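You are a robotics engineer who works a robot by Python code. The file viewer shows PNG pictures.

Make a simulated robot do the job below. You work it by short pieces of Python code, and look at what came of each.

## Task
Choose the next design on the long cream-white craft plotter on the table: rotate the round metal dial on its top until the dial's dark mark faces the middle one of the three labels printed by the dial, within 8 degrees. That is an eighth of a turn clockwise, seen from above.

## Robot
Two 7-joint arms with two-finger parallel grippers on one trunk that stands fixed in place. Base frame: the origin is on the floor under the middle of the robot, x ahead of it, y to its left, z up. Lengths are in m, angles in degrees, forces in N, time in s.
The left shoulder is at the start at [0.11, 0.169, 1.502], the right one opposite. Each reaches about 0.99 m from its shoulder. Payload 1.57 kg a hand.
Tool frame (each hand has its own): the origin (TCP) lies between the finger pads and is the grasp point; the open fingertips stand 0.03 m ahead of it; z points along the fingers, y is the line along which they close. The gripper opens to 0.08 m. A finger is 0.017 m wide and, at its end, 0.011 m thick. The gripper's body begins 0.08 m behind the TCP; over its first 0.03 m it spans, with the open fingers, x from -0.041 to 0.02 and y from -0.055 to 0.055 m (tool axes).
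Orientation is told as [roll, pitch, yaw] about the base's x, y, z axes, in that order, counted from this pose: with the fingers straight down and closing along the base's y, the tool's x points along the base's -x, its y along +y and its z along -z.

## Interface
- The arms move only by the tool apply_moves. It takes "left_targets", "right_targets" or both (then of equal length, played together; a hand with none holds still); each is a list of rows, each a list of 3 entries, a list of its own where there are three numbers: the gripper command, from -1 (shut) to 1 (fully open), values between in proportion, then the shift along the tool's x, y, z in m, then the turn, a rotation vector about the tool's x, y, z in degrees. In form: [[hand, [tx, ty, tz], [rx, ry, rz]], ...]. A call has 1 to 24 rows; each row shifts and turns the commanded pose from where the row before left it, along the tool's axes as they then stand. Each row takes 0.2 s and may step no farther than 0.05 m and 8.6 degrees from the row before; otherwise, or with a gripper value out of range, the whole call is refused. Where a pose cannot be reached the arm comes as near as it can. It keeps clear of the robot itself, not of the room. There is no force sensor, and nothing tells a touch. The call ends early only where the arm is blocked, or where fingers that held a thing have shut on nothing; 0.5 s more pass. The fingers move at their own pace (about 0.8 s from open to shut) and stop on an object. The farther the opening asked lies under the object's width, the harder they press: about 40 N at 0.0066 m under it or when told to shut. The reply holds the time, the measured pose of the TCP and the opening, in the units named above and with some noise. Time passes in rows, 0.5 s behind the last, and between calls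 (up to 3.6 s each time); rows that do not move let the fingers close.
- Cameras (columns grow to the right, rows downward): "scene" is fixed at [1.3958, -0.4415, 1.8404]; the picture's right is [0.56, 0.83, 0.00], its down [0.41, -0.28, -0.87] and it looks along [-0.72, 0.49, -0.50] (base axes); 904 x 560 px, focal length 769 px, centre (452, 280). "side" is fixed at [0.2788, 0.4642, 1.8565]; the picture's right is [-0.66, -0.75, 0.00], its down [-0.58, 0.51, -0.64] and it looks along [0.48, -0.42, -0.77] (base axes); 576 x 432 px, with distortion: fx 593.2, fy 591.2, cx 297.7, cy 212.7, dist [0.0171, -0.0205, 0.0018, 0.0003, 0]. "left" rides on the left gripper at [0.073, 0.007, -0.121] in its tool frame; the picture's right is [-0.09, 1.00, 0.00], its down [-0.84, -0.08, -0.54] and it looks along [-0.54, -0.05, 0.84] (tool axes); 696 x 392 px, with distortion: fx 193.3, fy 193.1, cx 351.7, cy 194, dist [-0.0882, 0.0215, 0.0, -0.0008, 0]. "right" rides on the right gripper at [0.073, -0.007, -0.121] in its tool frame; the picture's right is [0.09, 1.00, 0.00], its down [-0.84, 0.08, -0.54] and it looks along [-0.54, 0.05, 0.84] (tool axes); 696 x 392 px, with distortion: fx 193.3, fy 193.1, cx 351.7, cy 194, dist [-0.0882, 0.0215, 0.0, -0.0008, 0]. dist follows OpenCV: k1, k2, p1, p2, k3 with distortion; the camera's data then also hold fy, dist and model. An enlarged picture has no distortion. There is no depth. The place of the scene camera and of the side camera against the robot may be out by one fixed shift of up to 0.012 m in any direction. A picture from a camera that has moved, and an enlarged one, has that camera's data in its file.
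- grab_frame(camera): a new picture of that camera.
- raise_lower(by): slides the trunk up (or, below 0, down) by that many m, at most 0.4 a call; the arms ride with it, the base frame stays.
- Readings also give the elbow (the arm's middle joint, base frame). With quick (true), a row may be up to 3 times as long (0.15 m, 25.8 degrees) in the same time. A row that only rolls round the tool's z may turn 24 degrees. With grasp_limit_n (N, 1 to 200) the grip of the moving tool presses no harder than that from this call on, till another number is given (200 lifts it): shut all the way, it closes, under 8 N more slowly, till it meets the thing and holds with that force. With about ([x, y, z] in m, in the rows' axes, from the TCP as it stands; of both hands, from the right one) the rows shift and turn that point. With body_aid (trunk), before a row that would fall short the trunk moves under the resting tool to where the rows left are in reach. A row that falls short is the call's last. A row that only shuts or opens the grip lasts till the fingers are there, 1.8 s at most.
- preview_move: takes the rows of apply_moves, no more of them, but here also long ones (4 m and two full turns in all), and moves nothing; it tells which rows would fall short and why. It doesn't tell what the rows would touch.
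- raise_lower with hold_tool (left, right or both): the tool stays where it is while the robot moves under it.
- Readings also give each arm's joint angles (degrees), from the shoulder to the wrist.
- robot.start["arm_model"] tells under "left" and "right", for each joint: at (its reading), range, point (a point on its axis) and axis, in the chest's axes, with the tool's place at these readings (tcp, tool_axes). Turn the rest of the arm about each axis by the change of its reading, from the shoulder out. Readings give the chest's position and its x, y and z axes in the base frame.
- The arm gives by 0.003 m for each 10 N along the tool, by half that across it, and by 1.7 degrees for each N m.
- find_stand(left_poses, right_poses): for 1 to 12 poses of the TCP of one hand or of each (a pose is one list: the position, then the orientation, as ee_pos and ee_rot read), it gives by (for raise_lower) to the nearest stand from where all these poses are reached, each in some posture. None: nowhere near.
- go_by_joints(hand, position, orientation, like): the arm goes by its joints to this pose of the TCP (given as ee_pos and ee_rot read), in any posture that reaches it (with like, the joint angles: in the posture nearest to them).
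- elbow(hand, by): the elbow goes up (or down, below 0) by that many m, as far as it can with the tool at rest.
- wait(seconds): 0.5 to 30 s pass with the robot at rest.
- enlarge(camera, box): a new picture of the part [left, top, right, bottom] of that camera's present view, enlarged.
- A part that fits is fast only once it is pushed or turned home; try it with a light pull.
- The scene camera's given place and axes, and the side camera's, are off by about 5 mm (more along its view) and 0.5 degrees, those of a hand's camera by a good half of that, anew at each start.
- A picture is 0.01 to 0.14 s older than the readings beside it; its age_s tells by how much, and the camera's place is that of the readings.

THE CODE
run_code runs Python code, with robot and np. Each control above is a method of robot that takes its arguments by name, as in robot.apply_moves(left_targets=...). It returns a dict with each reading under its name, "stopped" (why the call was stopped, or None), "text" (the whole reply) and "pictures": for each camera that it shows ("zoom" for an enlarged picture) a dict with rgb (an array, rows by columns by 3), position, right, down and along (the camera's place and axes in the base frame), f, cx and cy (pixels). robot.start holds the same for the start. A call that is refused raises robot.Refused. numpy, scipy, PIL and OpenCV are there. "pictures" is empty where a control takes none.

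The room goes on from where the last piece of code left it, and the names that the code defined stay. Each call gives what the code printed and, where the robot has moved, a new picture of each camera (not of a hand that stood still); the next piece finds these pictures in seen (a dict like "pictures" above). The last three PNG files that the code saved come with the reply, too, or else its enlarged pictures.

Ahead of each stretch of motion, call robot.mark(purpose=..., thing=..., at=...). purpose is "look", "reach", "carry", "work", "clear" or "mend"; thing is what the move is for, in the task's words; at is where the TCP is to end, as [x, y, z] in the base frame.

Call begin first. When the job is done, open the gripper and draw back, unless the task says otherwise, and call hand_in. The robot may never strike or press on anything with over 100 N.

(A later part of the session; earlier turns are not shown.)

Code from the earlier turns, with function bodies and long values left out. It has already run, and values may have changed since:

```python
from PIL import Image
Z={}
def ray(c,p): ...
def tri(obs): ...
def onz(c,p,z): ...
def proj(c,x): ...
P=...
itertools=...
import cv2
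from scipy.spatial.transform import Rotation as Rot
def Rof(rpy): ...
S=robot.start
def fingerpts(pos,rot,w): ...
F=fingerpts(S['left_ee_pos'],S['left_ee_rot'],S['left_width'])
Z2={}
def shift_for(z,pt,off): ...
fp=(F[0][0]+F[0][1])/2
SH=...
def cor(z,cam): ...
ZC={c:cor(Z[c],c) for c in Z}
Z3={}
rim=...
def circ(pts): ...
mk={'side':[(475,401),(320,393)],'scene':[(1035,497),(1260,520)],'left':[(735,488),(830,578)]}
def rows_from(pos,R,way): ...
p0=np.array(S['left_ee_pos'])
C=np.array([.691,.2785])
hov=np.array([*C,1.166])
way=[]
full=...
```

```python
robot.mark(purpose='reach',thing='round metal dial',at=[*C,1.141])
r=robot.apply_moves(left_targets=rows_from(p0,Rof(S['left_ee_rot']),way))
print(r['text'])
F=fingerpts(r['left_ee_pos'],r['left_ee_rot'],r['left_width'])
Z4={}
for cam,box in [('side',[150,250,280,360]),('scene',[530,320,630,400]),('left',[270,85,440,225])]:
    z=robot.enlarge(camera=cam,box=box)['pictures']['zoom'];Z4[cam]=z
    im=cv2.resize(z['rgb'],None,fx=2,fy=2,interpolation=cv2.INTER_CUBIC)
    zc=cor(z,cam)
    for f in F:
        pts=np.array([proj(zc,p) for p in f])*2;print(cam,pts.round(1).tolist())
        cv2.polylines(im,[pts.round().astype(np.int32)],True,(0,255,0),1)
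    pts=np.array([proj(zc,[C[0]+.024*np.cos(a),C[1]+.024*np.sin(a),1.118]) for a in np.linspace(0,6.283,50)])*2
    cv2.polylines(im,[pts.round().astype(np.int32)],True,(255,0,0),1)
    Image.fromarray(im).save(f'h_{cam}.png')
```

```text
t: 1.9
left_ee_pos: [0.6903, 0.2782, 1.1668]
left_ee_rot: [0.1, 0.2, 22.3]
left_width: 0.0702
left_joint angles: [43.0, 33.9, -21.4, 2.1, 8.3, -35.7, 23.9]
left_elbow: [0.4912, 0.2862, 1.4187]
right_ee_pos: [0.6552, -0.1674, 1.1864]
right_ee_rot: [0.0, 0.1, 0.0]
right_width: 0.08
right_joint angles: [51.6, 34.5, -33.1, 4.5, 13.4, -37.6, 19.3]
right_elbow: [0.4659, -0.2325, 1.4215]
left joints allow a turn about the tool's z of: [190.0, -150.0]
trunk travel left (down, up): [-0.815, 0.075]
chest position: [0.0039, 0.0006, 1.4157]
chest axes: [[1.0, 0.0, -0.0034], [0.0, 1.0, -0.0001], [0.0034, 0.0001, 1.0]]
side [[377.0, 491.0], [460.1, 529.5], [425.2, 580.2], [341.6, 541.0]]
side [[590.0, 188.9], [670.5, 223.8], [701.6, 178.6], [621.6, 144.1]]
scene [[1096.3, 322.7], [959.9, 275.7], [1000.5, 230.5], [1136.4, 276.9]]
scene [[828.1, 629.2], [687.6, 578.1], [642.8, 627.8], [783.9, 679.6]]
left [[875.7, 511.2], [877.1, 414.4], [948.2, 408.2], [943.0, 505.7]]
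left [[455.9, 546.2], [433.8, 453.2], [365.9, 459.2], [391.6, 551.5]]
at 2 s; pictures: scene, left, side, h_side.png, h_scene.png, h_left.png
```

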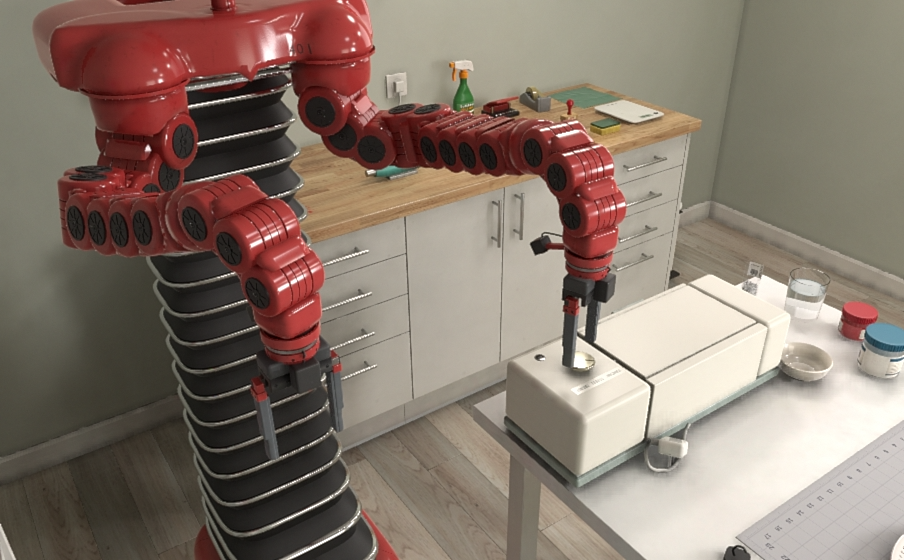

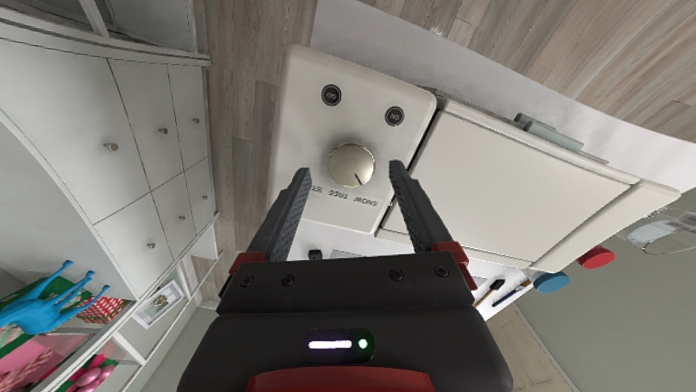

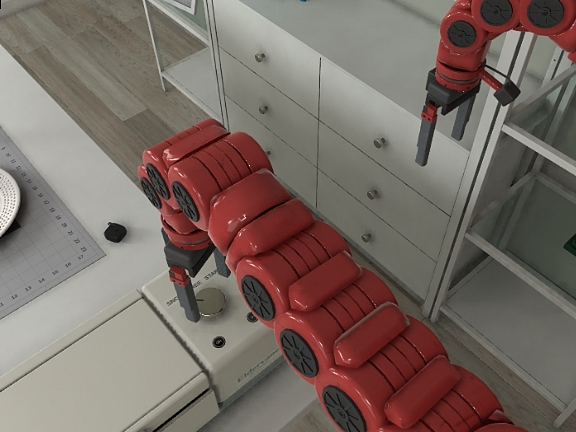

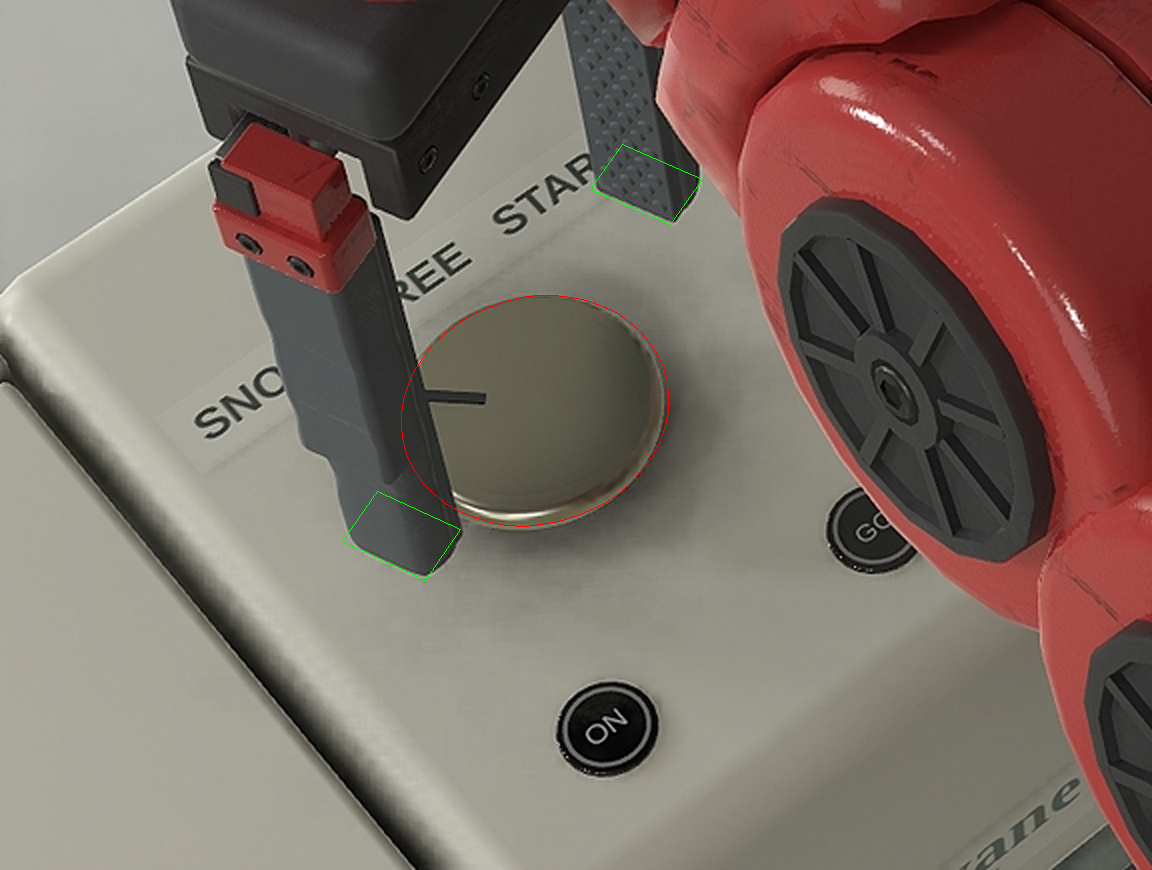

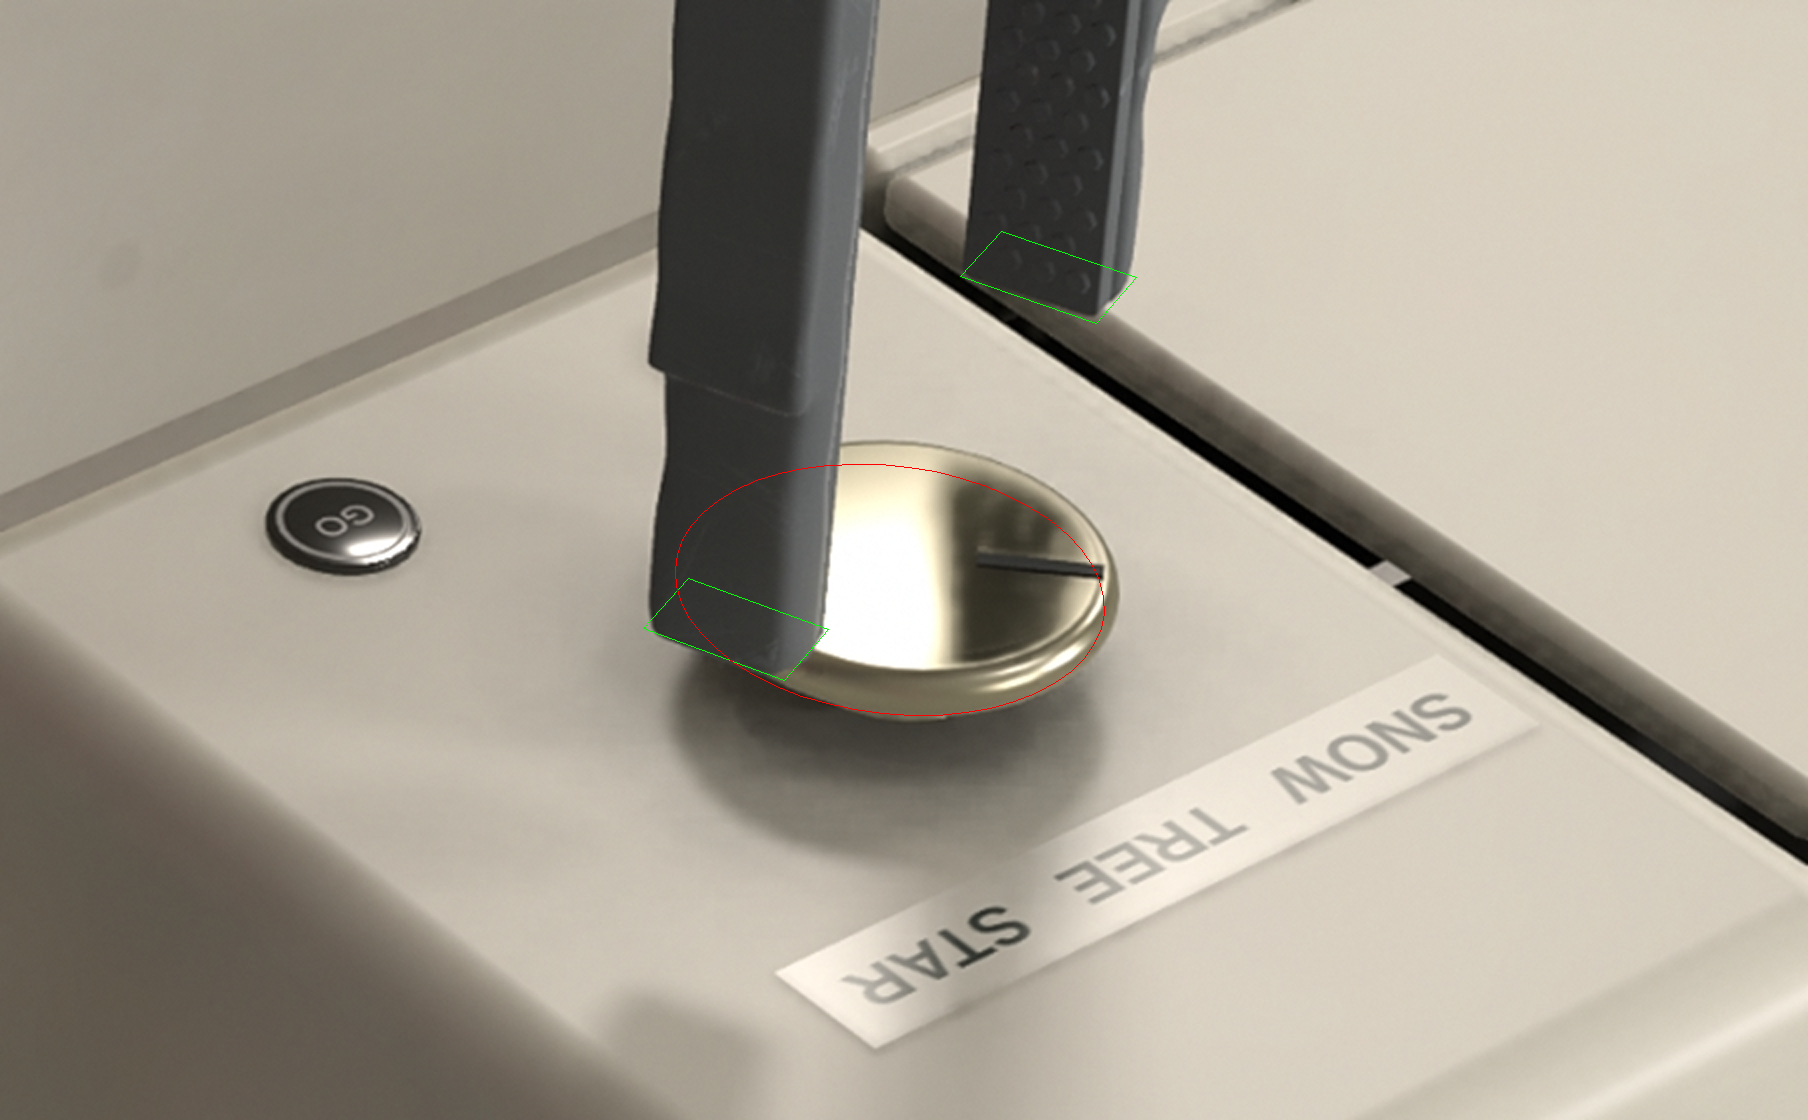

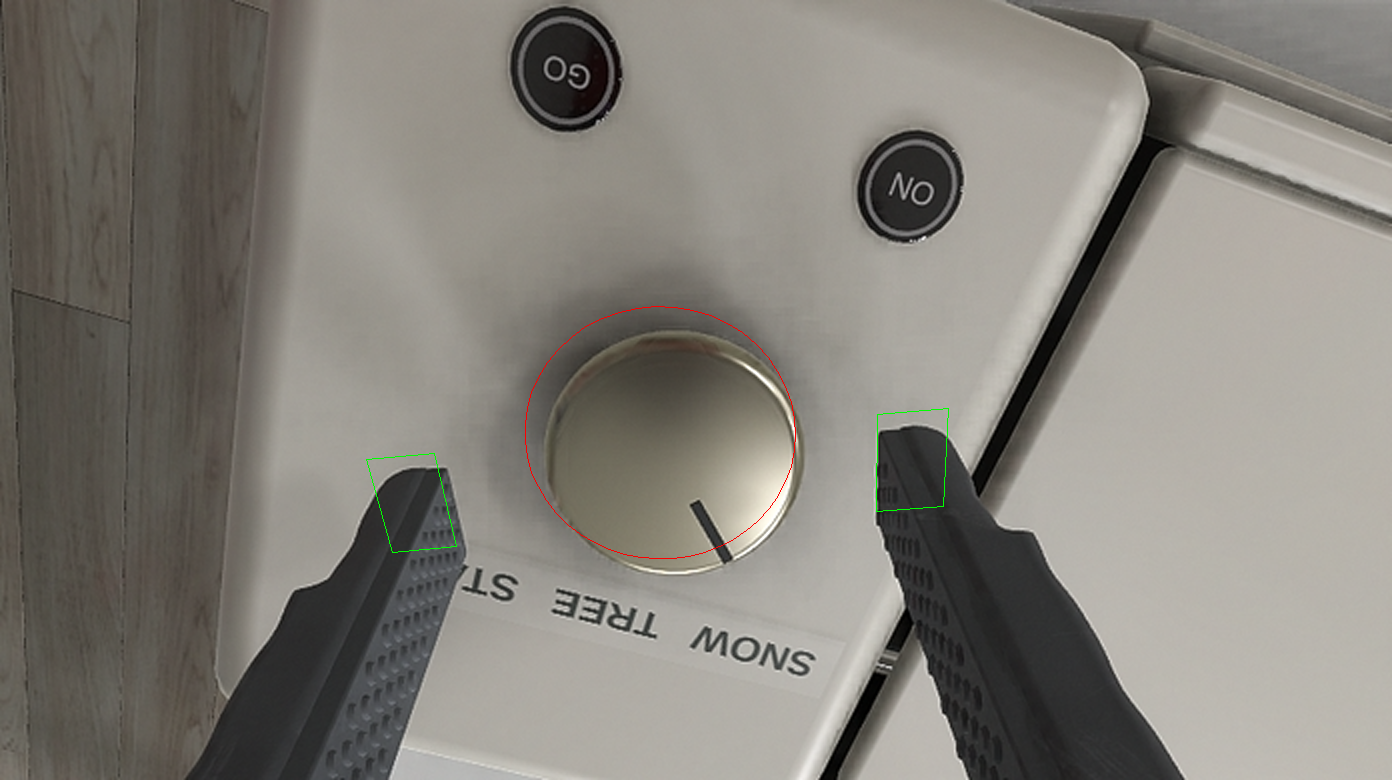

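```python
from scipy.optimize import least_squares
r1=r
obs=[]  # (camname, camdict, key, pixel)
for k,v in P.items():
    for c,p in v.items():
        if not(k=='GO' and c=='scene'): obs.append((c,Z[c],k,np.array(p,float)))
for c in mk:
    obs+= [(c,Z3[c],'in',np.array(mk[c][0])/2),(c,Z3[c],'out',np.array(mk[c][1])/2)]
for c,k,p in [('left','in',(695,503)),('left','out',(728,561)),('left','ON',(911,187)),('left','GO',(566,70)),('left','SNOW',(752,653)),('left','TREE',(605,614)),('scene','GO',(344,521))]:
    obs.append((c,Z4[c],k,np.array(p)/2))
# finger inner tip corners: (side sign, x sign)
fo=[('scene',Z2['scene'],S,1,-1,(607,300)),('scene',Z2['scene'],S,1,1,(553,261)),('side',Z2['side'],S,1,1,(329,346)),
('left',Z2['left'],S,1,-1,(507,157)),('left',Z2['left'],S,1,1,(508,86)),('left',Z2['left'],S,-1,-1,(155,183)),('left',Z2['left'],S,-1,1,(140,117))]
for c,s,x,p in [('scene',1,-1,(1099,317)),('scene',1,1,(964,272)),('side',1,1,(462,530)),('side',-1,-1,(595,188)),('side',-1,1,(672,223)),('left',1,-1,(875,518)),('left',1,1,(880,431)),('left',-1,-1,(466,557)),('left',-1,1,(447,468))]:
    fo.append((c,Z4[c],r1,s,x,np.array(p)/2))
keys=list(P);cams=['side','scene','left']
def adj(c,z,x):
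    i=cams.index(c)*6;M=np.array([z['right'],z['down'],z['along']]).T
    M2=M@Rot.from_rotvec(x[i+3:i+6]).as_matrix();z=dict(z);z['position']=z['position']+M@x[i:i+3]
    z['right'],z['down'],z['along']=M2.T;return z
def err(z,pt,p): return (proj(z,pt)-p)*((pt-z['position'])@z['along'])/z['f']/0.0004
def res(x):
    o=[]
    for c,z,k,p in obs: j=19+3*keys.index(k);o+=list(err(adj(c,z,x),x[j:j+3],p))
    for c,z,rr,s,xs,p in fo:
        pt=np.array(rr['left_ee_pos'])+Rof(rr['left_ee_rot'])@np.array([xs*x[18],s*rr['left_width']/2,.03]);o+=list(err(adj(c,z,x),pt,np.array(p)))
    for i,(a,b) in enumerate([(.008,.5),(.008,.5),(.003,.3)]): o+=list(x[6*i:6*i+3]/a)+list(x[6*i+3:6*i+6]/np.radians(b))
    return o
x0=np.r_[np.zeros(18),.008,np.concatenate([tri([(ZC[c],p) for c,p in P[k].items()])[0] for k in keys])]
sol=least_squares(res,x0,x_scale=1e-3);X=sol.x
print(np.sqrt(np.mean(sol.fun**2)),X[:19])
for i,k in enumerate(keys):print(k,X[19+3*i:22+3*i])
rim2=[(675,330),(760,358),(804,450),(770,535),(675,575),(580,537),(544,450),(585,362)]
for zz in (1.117,1.119):
    for c in rim: print(zz,c,circ([onz(adj(c,Z3[c],X),np.array(p)/2,zz) for p in rim[c]])[:2])
    print(zz,'left2',circ([onz(adj('left',Z4['left'],X),np.array(p)/2,zz) for p in rim2])[:2])
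```

```text
0.8337010325151414 [-0.0008  0.0064 -0.0052 -0.0079 -0.0056  0.0041 -0.0016  0.0002  0.0019
 -0.0018 -0.0001  0.0037 -0.0002 -0.0007 -0.0045  0.0072  0.0128  0.0038
  0.0083]
in [0.697  0.2858 1.1218]
out [0.7069 0.2959 1.1219]
ON [0.6363 0.3052 1.1086]
GO [0.6365 0.2452 1.1079]
SNOW [0.7349 0.3119 1.1074]
TREE [0.7346 0.2785 1.1073]
STAR [0.7343 0.2466 1.107 ]
1.117 side (array([0.6922, 0.2797]), np.float64(0.02423398622916911))
1.117 scene (array([0.6897, 0.2817]), np.float64(0.024987093558182752))
1.117 left (array([0.6925, 0.2812]), np.float64(0.024853560330471633))
1.117 left2 (array([0.6925, 0.2809]), np.float64(0.024272466365764772))
1.119 side (array([0.6911, 0.2802]), np.float64(0.02416843375903925))
1.119 scene (array([0.6916, 0.2797]), np.float64(0.024917897933911404))
1.119 left (array([0.6911, 0.2799]), np.float64(0.024557018173166578))
1.119 left2 (array([0.6916, 0.2806]), np.float64(0.023996841774201336))
at 2 s; pictures: none, as the robot has not moved
```

```python
C=np.array([.6913,.2800])
robot.mark(purpose='reach',thing='round metal dial',at=[*C,1.141])
way=[(0.7,[*C,1.155],[0,0,22.5]),(0.6,[*C,1.145],[0,0,22.5]),(0.5,[*C,1.141],[0,0,22.5]),(-1,[*C,1.141],[0,0,22.5])]
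rows=rows_from(r['left_ee_pos'],Rof(r['left_ee_rot']),way);rows[-1]=[-1,[0,0,0],[0,0,0]]
r=robot.apply_moves(left_targets=rows,grasp_limit_n=20)
print(r['text'])
def look():
    out={}
    for cam,box in [('side',[150,250,280,360]),('scene',[530,320,630,400]),('left',[290,130,420,235])]:
        z=robot.enlarge(camera=cam,box=box)['pictures']['zoom'];out[cam]=z
        k=1 if cam=='scene' else 2
        Image.fromarray(cv2.resize(z['rgb'],None,fx=k,fy=k,interpolation=cv2.INTER_CUBIC)).save(f'k_{cam}.png')
    return out
Z5=look()
```

```text
t: 4.2
left_ee_pos: [0.6931, 0.2799, 1.1403]
left_ee_rot: [0.1, 0.1, 22.4]
left_width: 0.0473
left_joint angles: [43.5, 33.4, -21.8, 1.3, 7.1, -34.2, 23.6]
left_elbow: [0.4916, 0.2869, 1.4035]
right_ee_pos: [0.6554, -0.1671, 1.1863]
right_ee_rot: [0.0, 0.1, 0.0]
right_width: 0.08
right_joint angles: [51.6, 34.5, -33.1, 4.5, 13.4, -37.6, 19.3]
right_elbow: [0.4659, -0.2325, 1.4215]
left joints allow a turn about the tool's z of: [190.0, -150.0]
trunk travel left (down, up): [-0.815, 0.075]
chest position: [0.0039, 0.0007, 1.4156]
chest axes: [[1.0, 0.0, -0.0034], [0.0, 1.0, -0.0002], [0.0034, 0.0002, 1.0]]
at 4 s; pictures: scene, left, side, k_side.png, k_scene.png, k_left.png
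```

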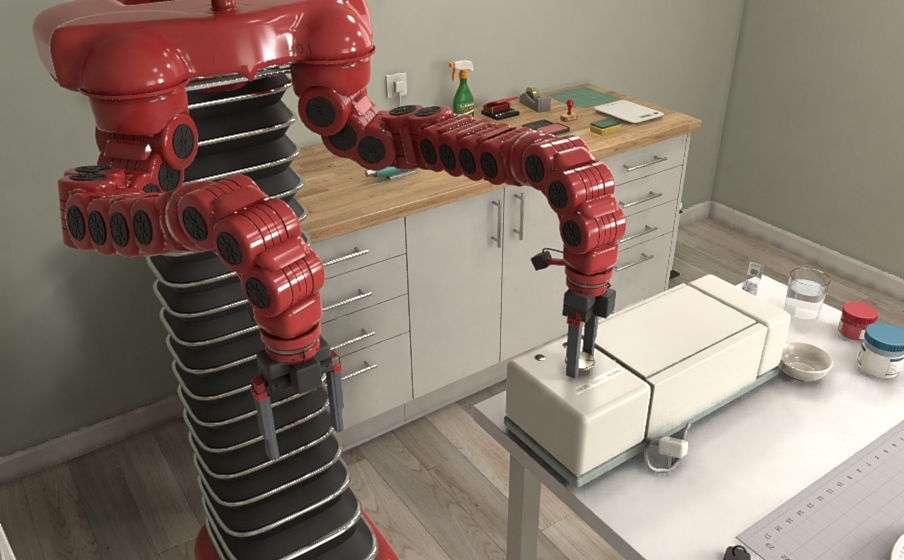

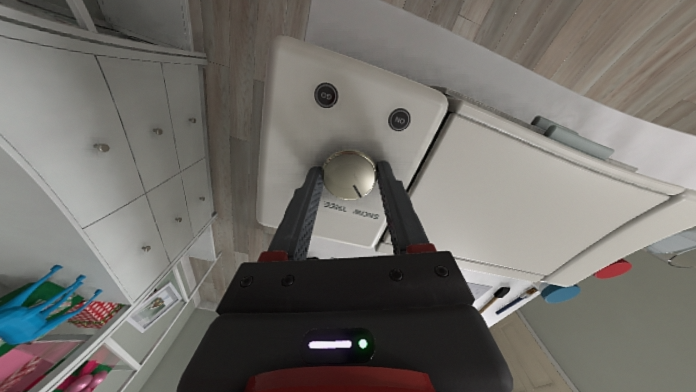

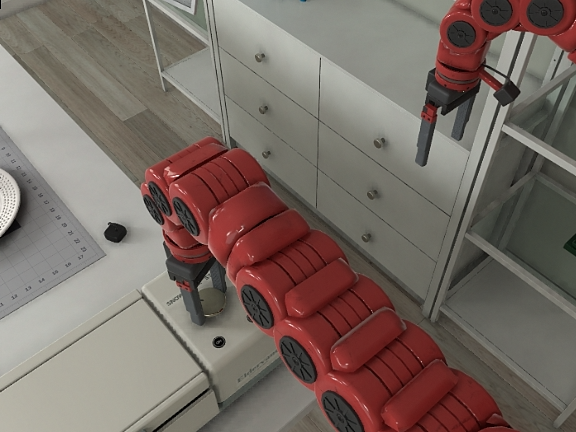

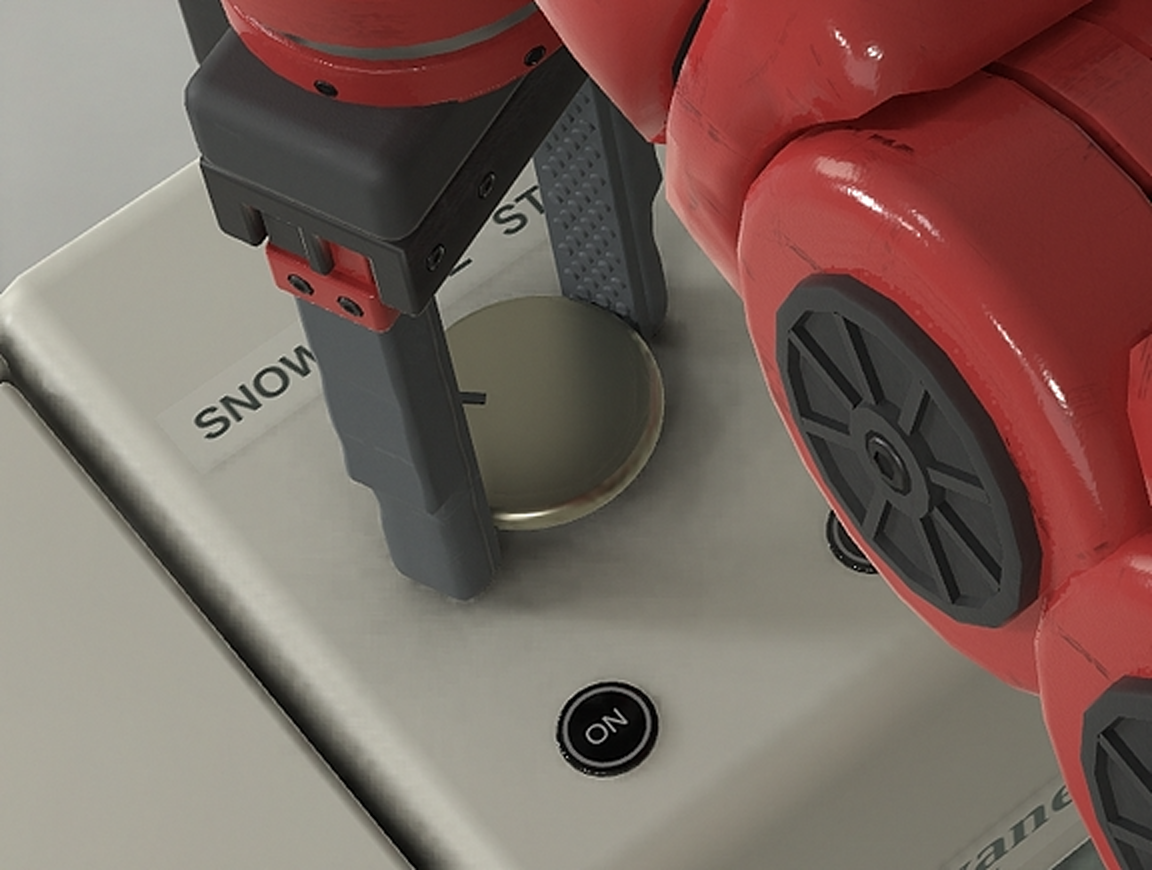

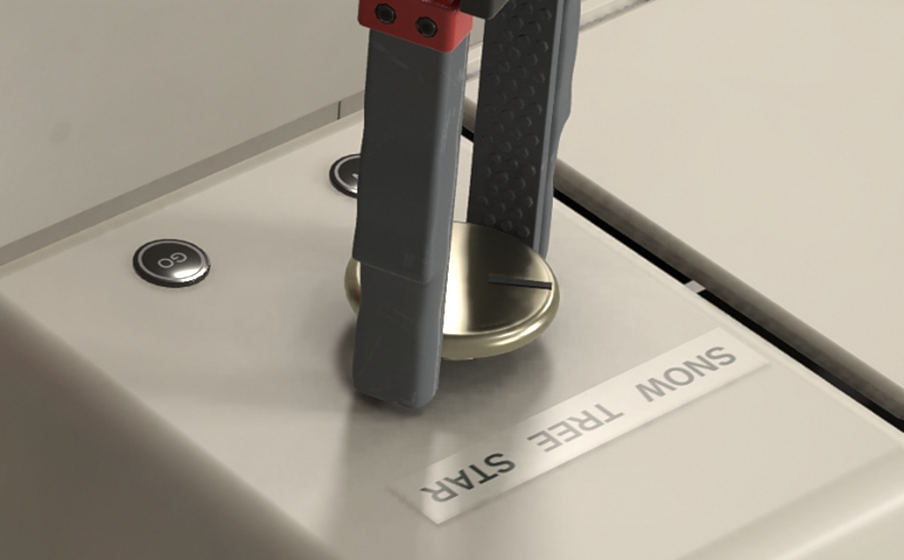

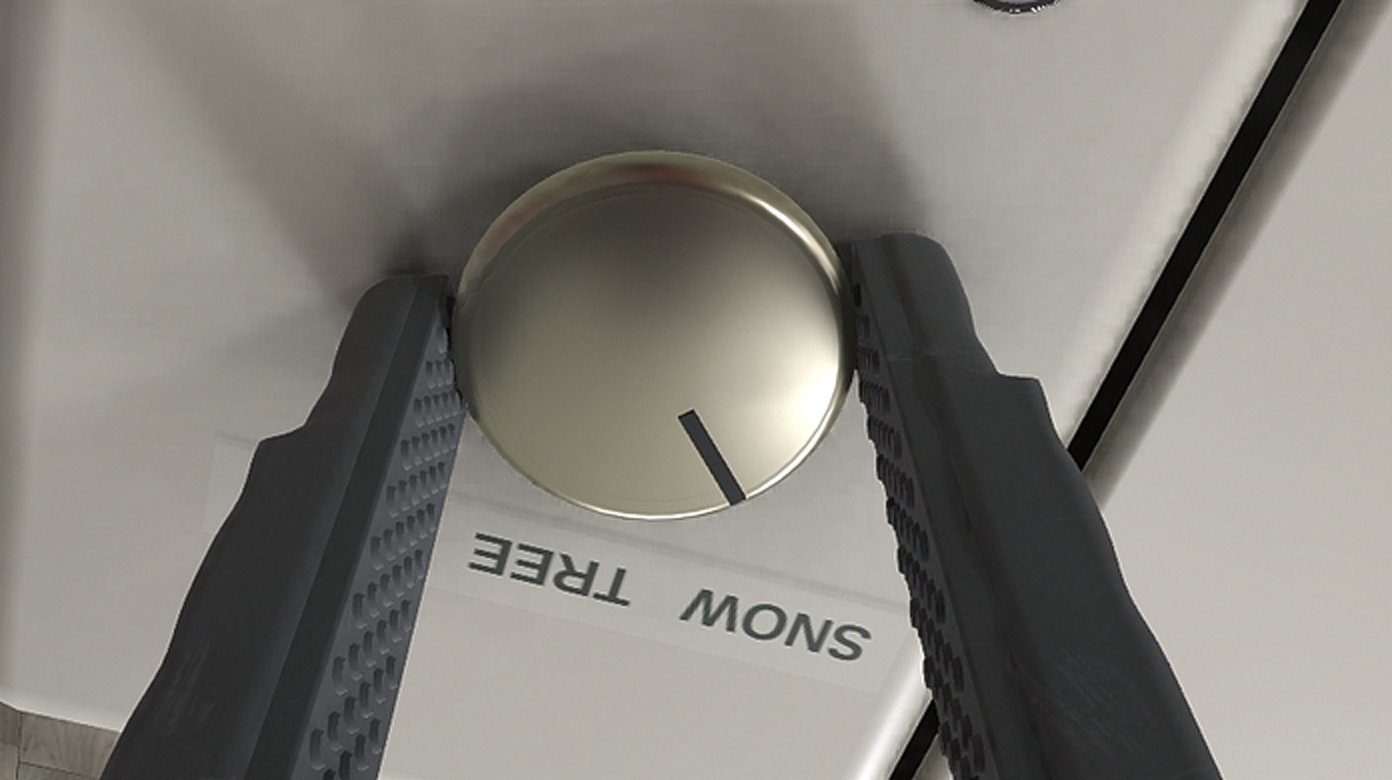

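```python
robot.mark(purpose='work',thing='round metal dial',at=[*C,1.141])
ab=Rof(r['left_ee_rot']).T@(np.array([.6917,.2800,r['left_ee_pos'][2]])-np.array(r['left_ee_pos']))
r=robot.apply_moves(left_targets=[[-1,[0,0,0],[0,0,a]] for a in (3,6,7,7,7,7,5,3)],about=ab.tolist())
print(r['text'])
Z6=look()
```

```text
t: 6.2
left_ee_pos: [0.6931, 0.2796, 1.1404]
left_ee_rot: [-0.1, 0.1, -22.3]
left_width: 0.0473
left_joint angles: [43.7, 33.0, -22.0, 1.8, 6.4, -34.6, -20.8]
left_elbow: [0.4929, 0.2807, 1.3983]
right_ee_pos: [0.6555, -0.1669, 1.1863]
right_ee_rot: [0.0, 0.1, 0.0]
right_width: 0.08
right_joint angles: [51.6, 34.5, -33.1, 4.5, 13.4, -37.6, 19.3]
right_elbow: [0.4659, -0.2325, 1.4215]
left joints allow a turn about the tool's z of: [150.0, -190.0]
trunk travel left (down, up): [-0.815, 0.075]
chest position: [0.005, -0.0001, 1.4152]
chest axes: [[1.0, 0.0, -0.0037], [0.0, 1.0, -0.0006], [0.0037, 0.0006, 1.0]]
at 6 s; pictures: scene, left, side, k_side.png, k_scene.png, k_left.png
```

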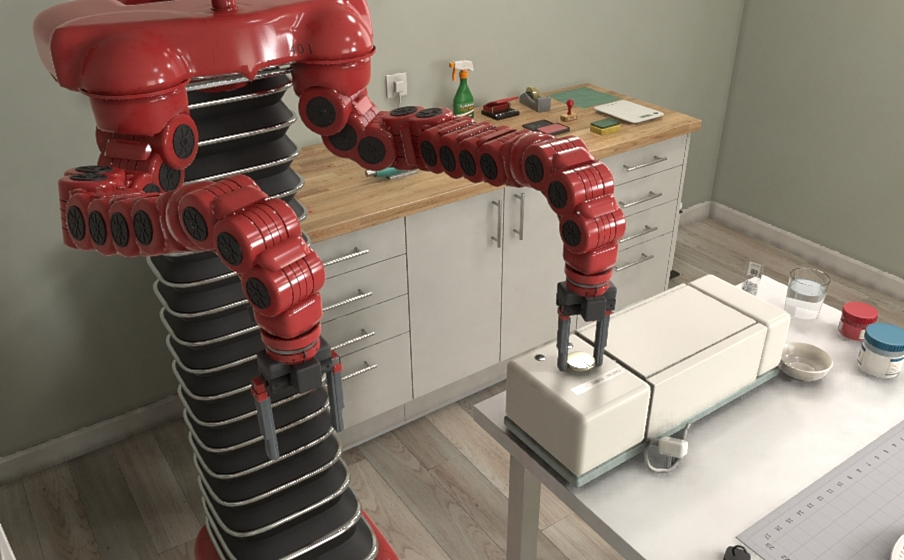

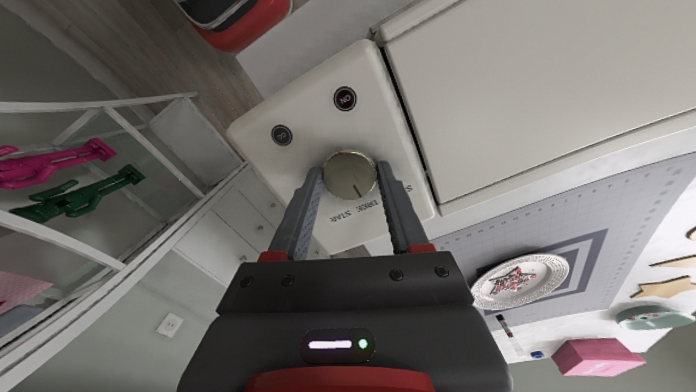

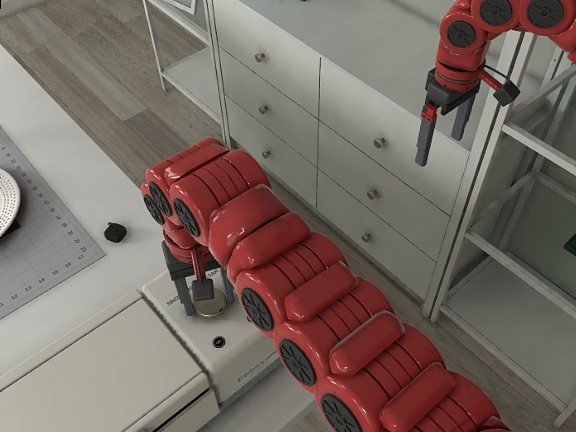

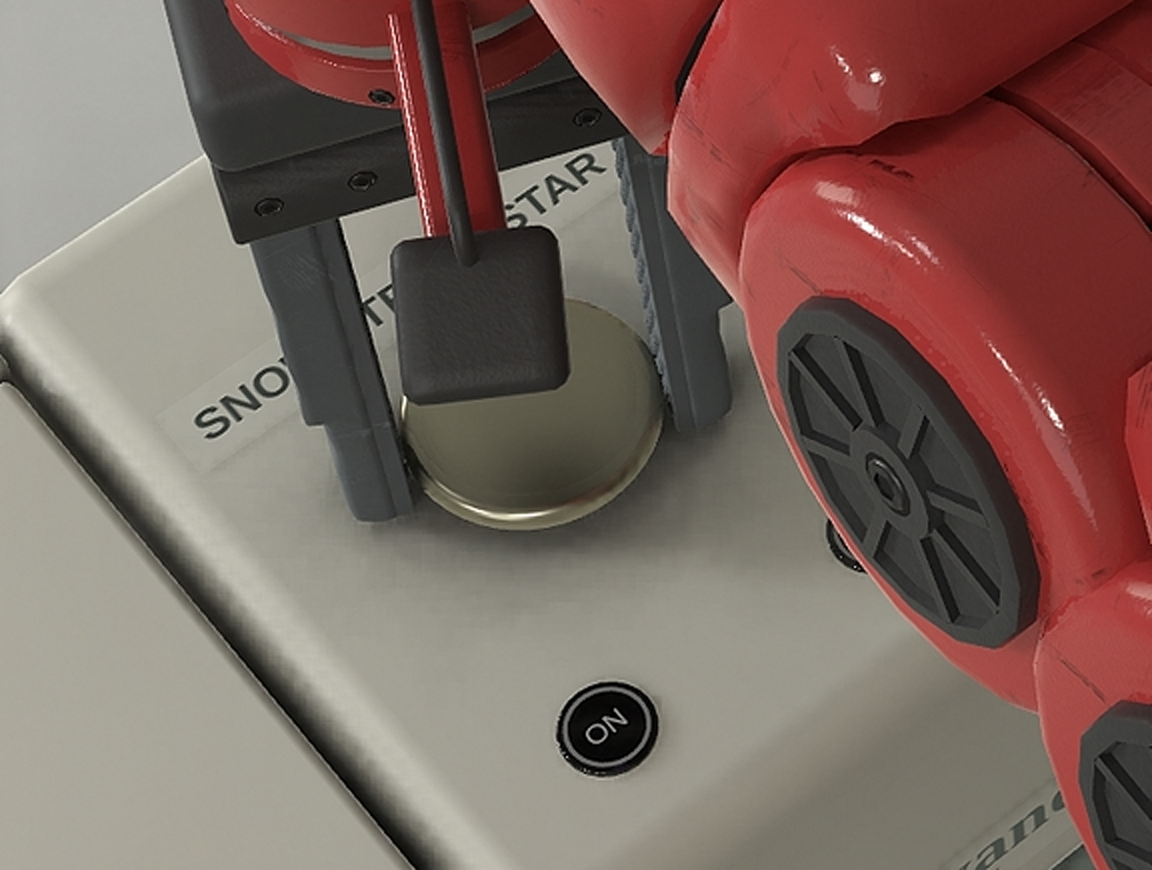

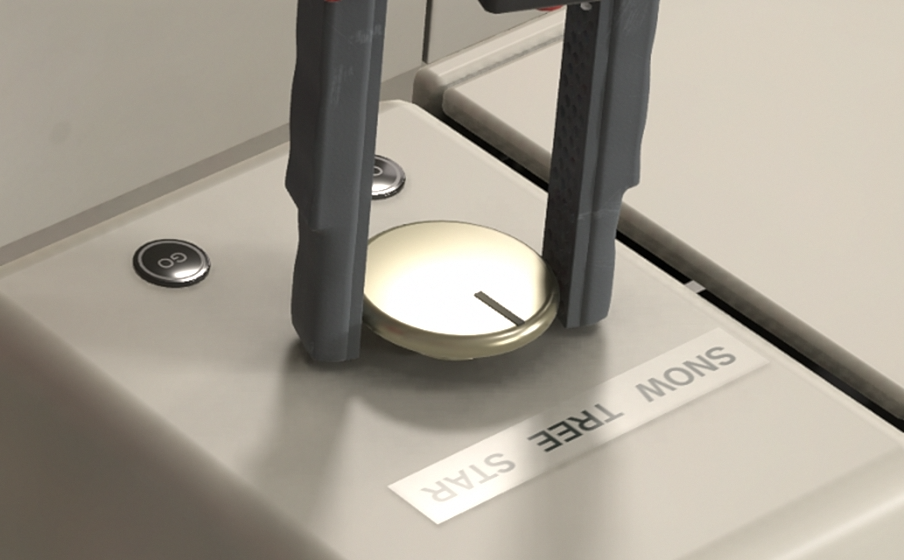

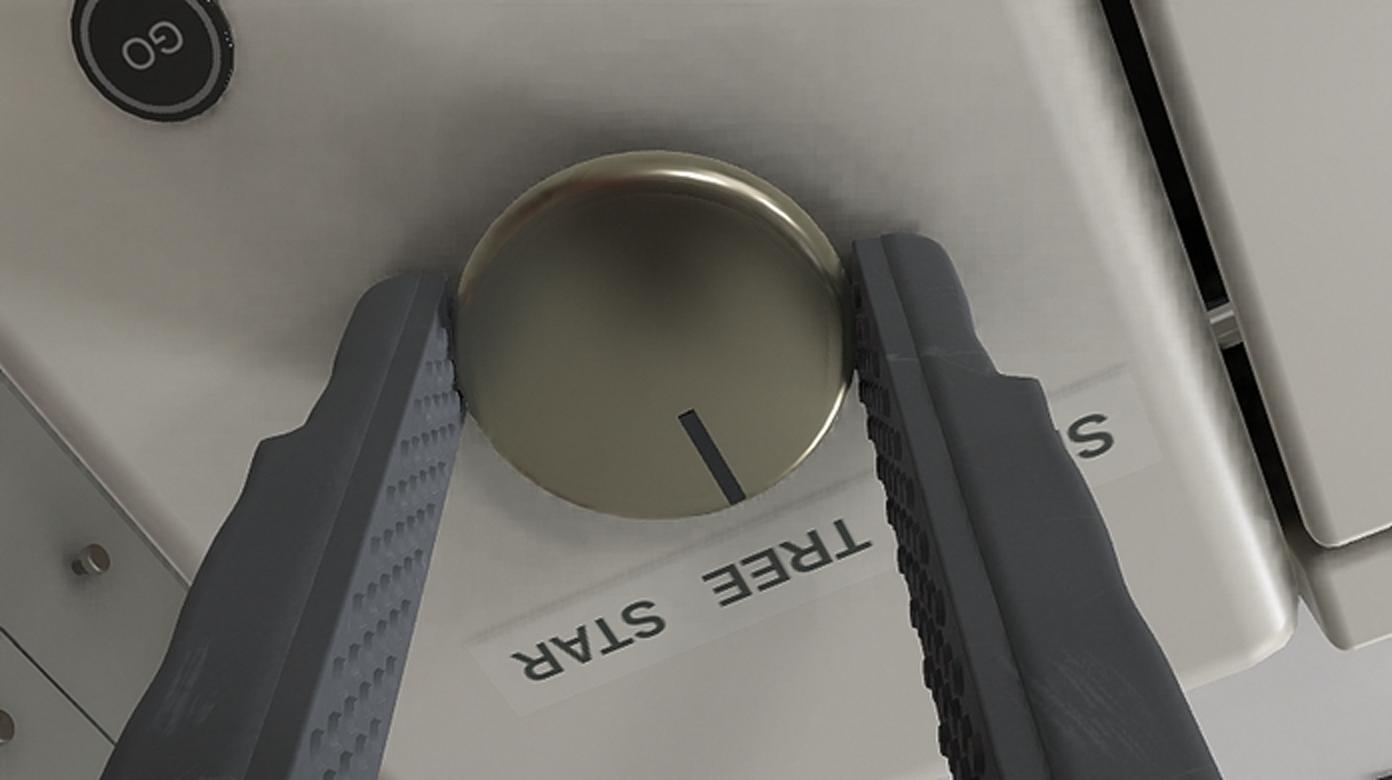

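```python
for c,pp in {'left':np.array([(686,414),(738,501)])/2,'scene':[(479,293),(522,323)]}.items():
    a,b=[onz(adj(c,Z6[c],X),p,1.1218) for p in pp];print(c,np.degrees(np.arctan2(*(b-a)[[1,0]])))
robot.mark(purpose='clear',thing='round metal dial',at=[.693,.280,1.240])
r=robot.apply_moves(left_targets=[[1,[0,0,0],[0,0,0]]]+[[1,[0,0,-d],[0,0,0]] for d in (.012,.025,.03,.023,.01)])
print(r['text'])
Z7=look()
```

```text
left 0.28913317789509
scene 0.6023843539383429
t: 9.0
left_ee_pos: [0.6903, 0.2776, 1.2391]
left_ee_rot: [-0.1, -0.1, -22.4]
left_width: 0.0798
left_joint angles: [37.2, 35.7, -16.8, 3.6, 10.8, -39.3, -22.0]
left_elbow: [0.4912, 0.2792, 1.4589]
right_ee_pos: [0.6553, -0.1672, 1.1864]
right_ee_rot: [0.0, 0.1, 0.0]
right_width: 0.08
right_joint angles: [51.6, 34.5, -33.1, 4.5, 13.4, -37.6, 19.3]
right_elbow: [0.4659, -0.2325, 1.4215]
left joints allow a turn about the tool's z of: [150.0, -190.0]
trunk travel left (down, up): [-0.815, 0.075]
chest position: [0.0046, -0.0006, 1.4152]
chest axes: [[1.0, -0.0001, -0.0034], [0.0001, 1.0, -0.0002], [0.0034, 0.0002, 1.0]]
at 9 s; pictures: scene, left, side, k_side.png, k_scene.png, k_left.png
```

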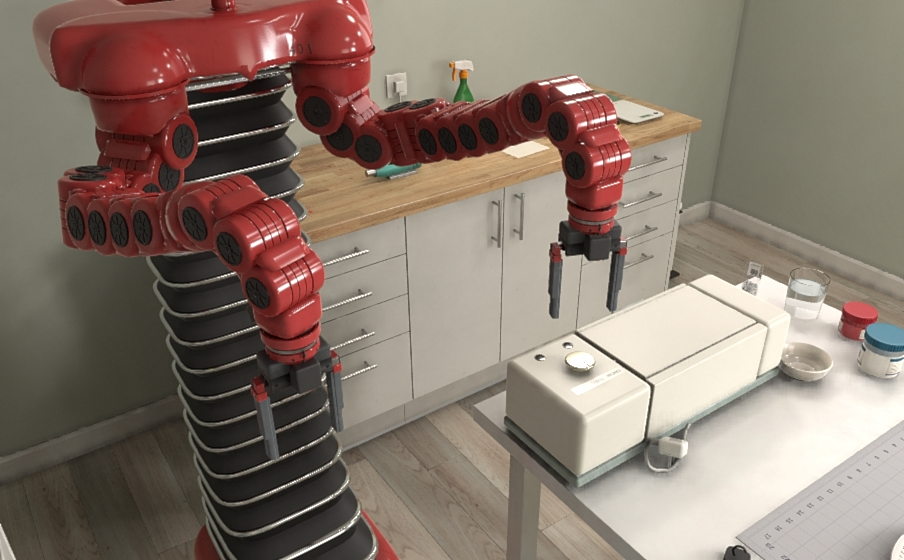

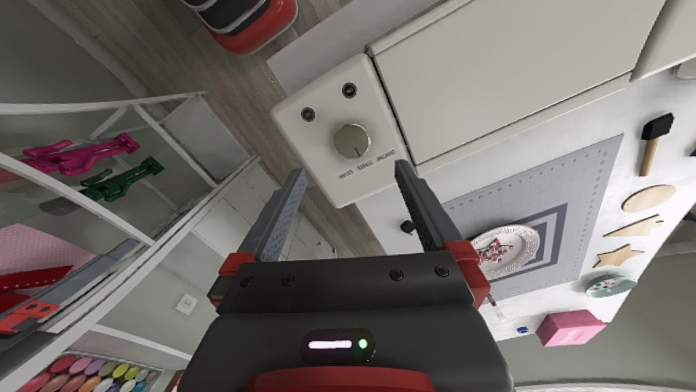

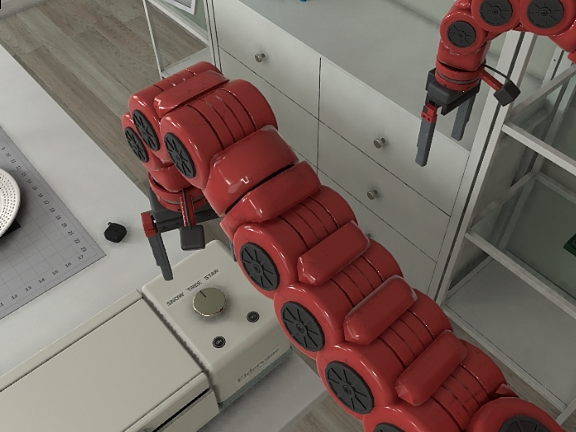

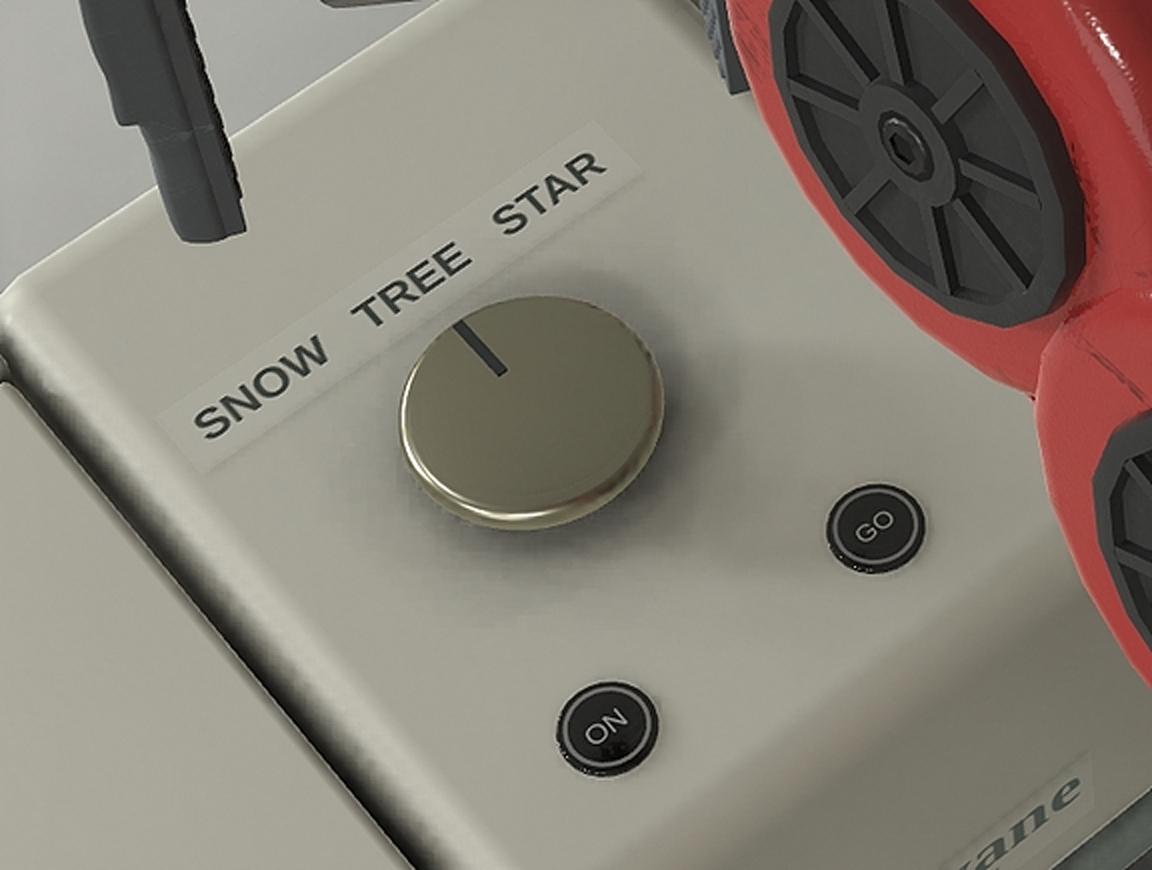

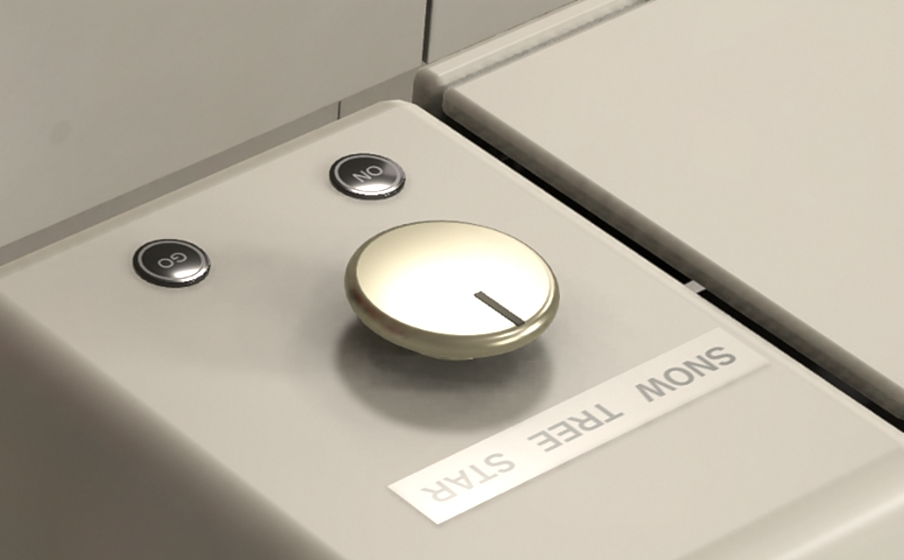

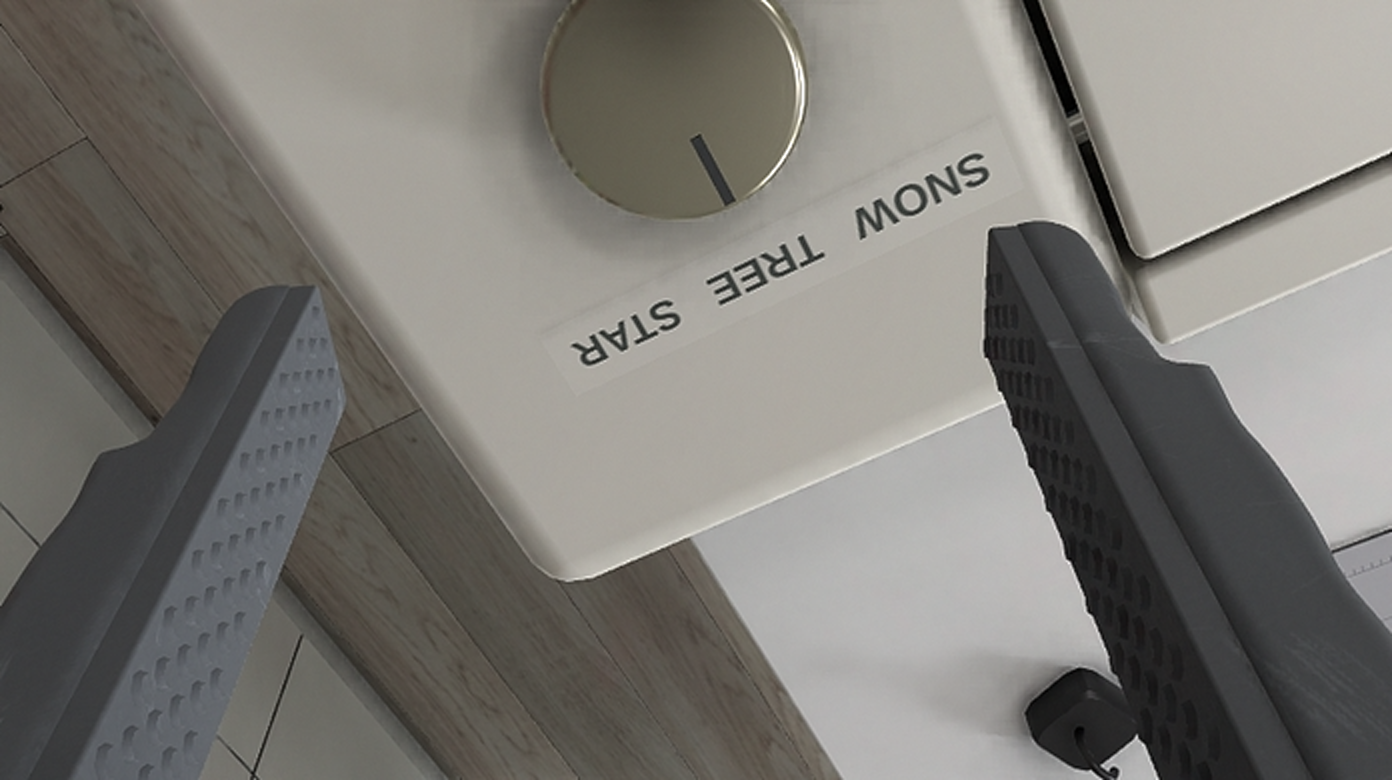

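Request:
hand_in()

```text
Handed in.
```

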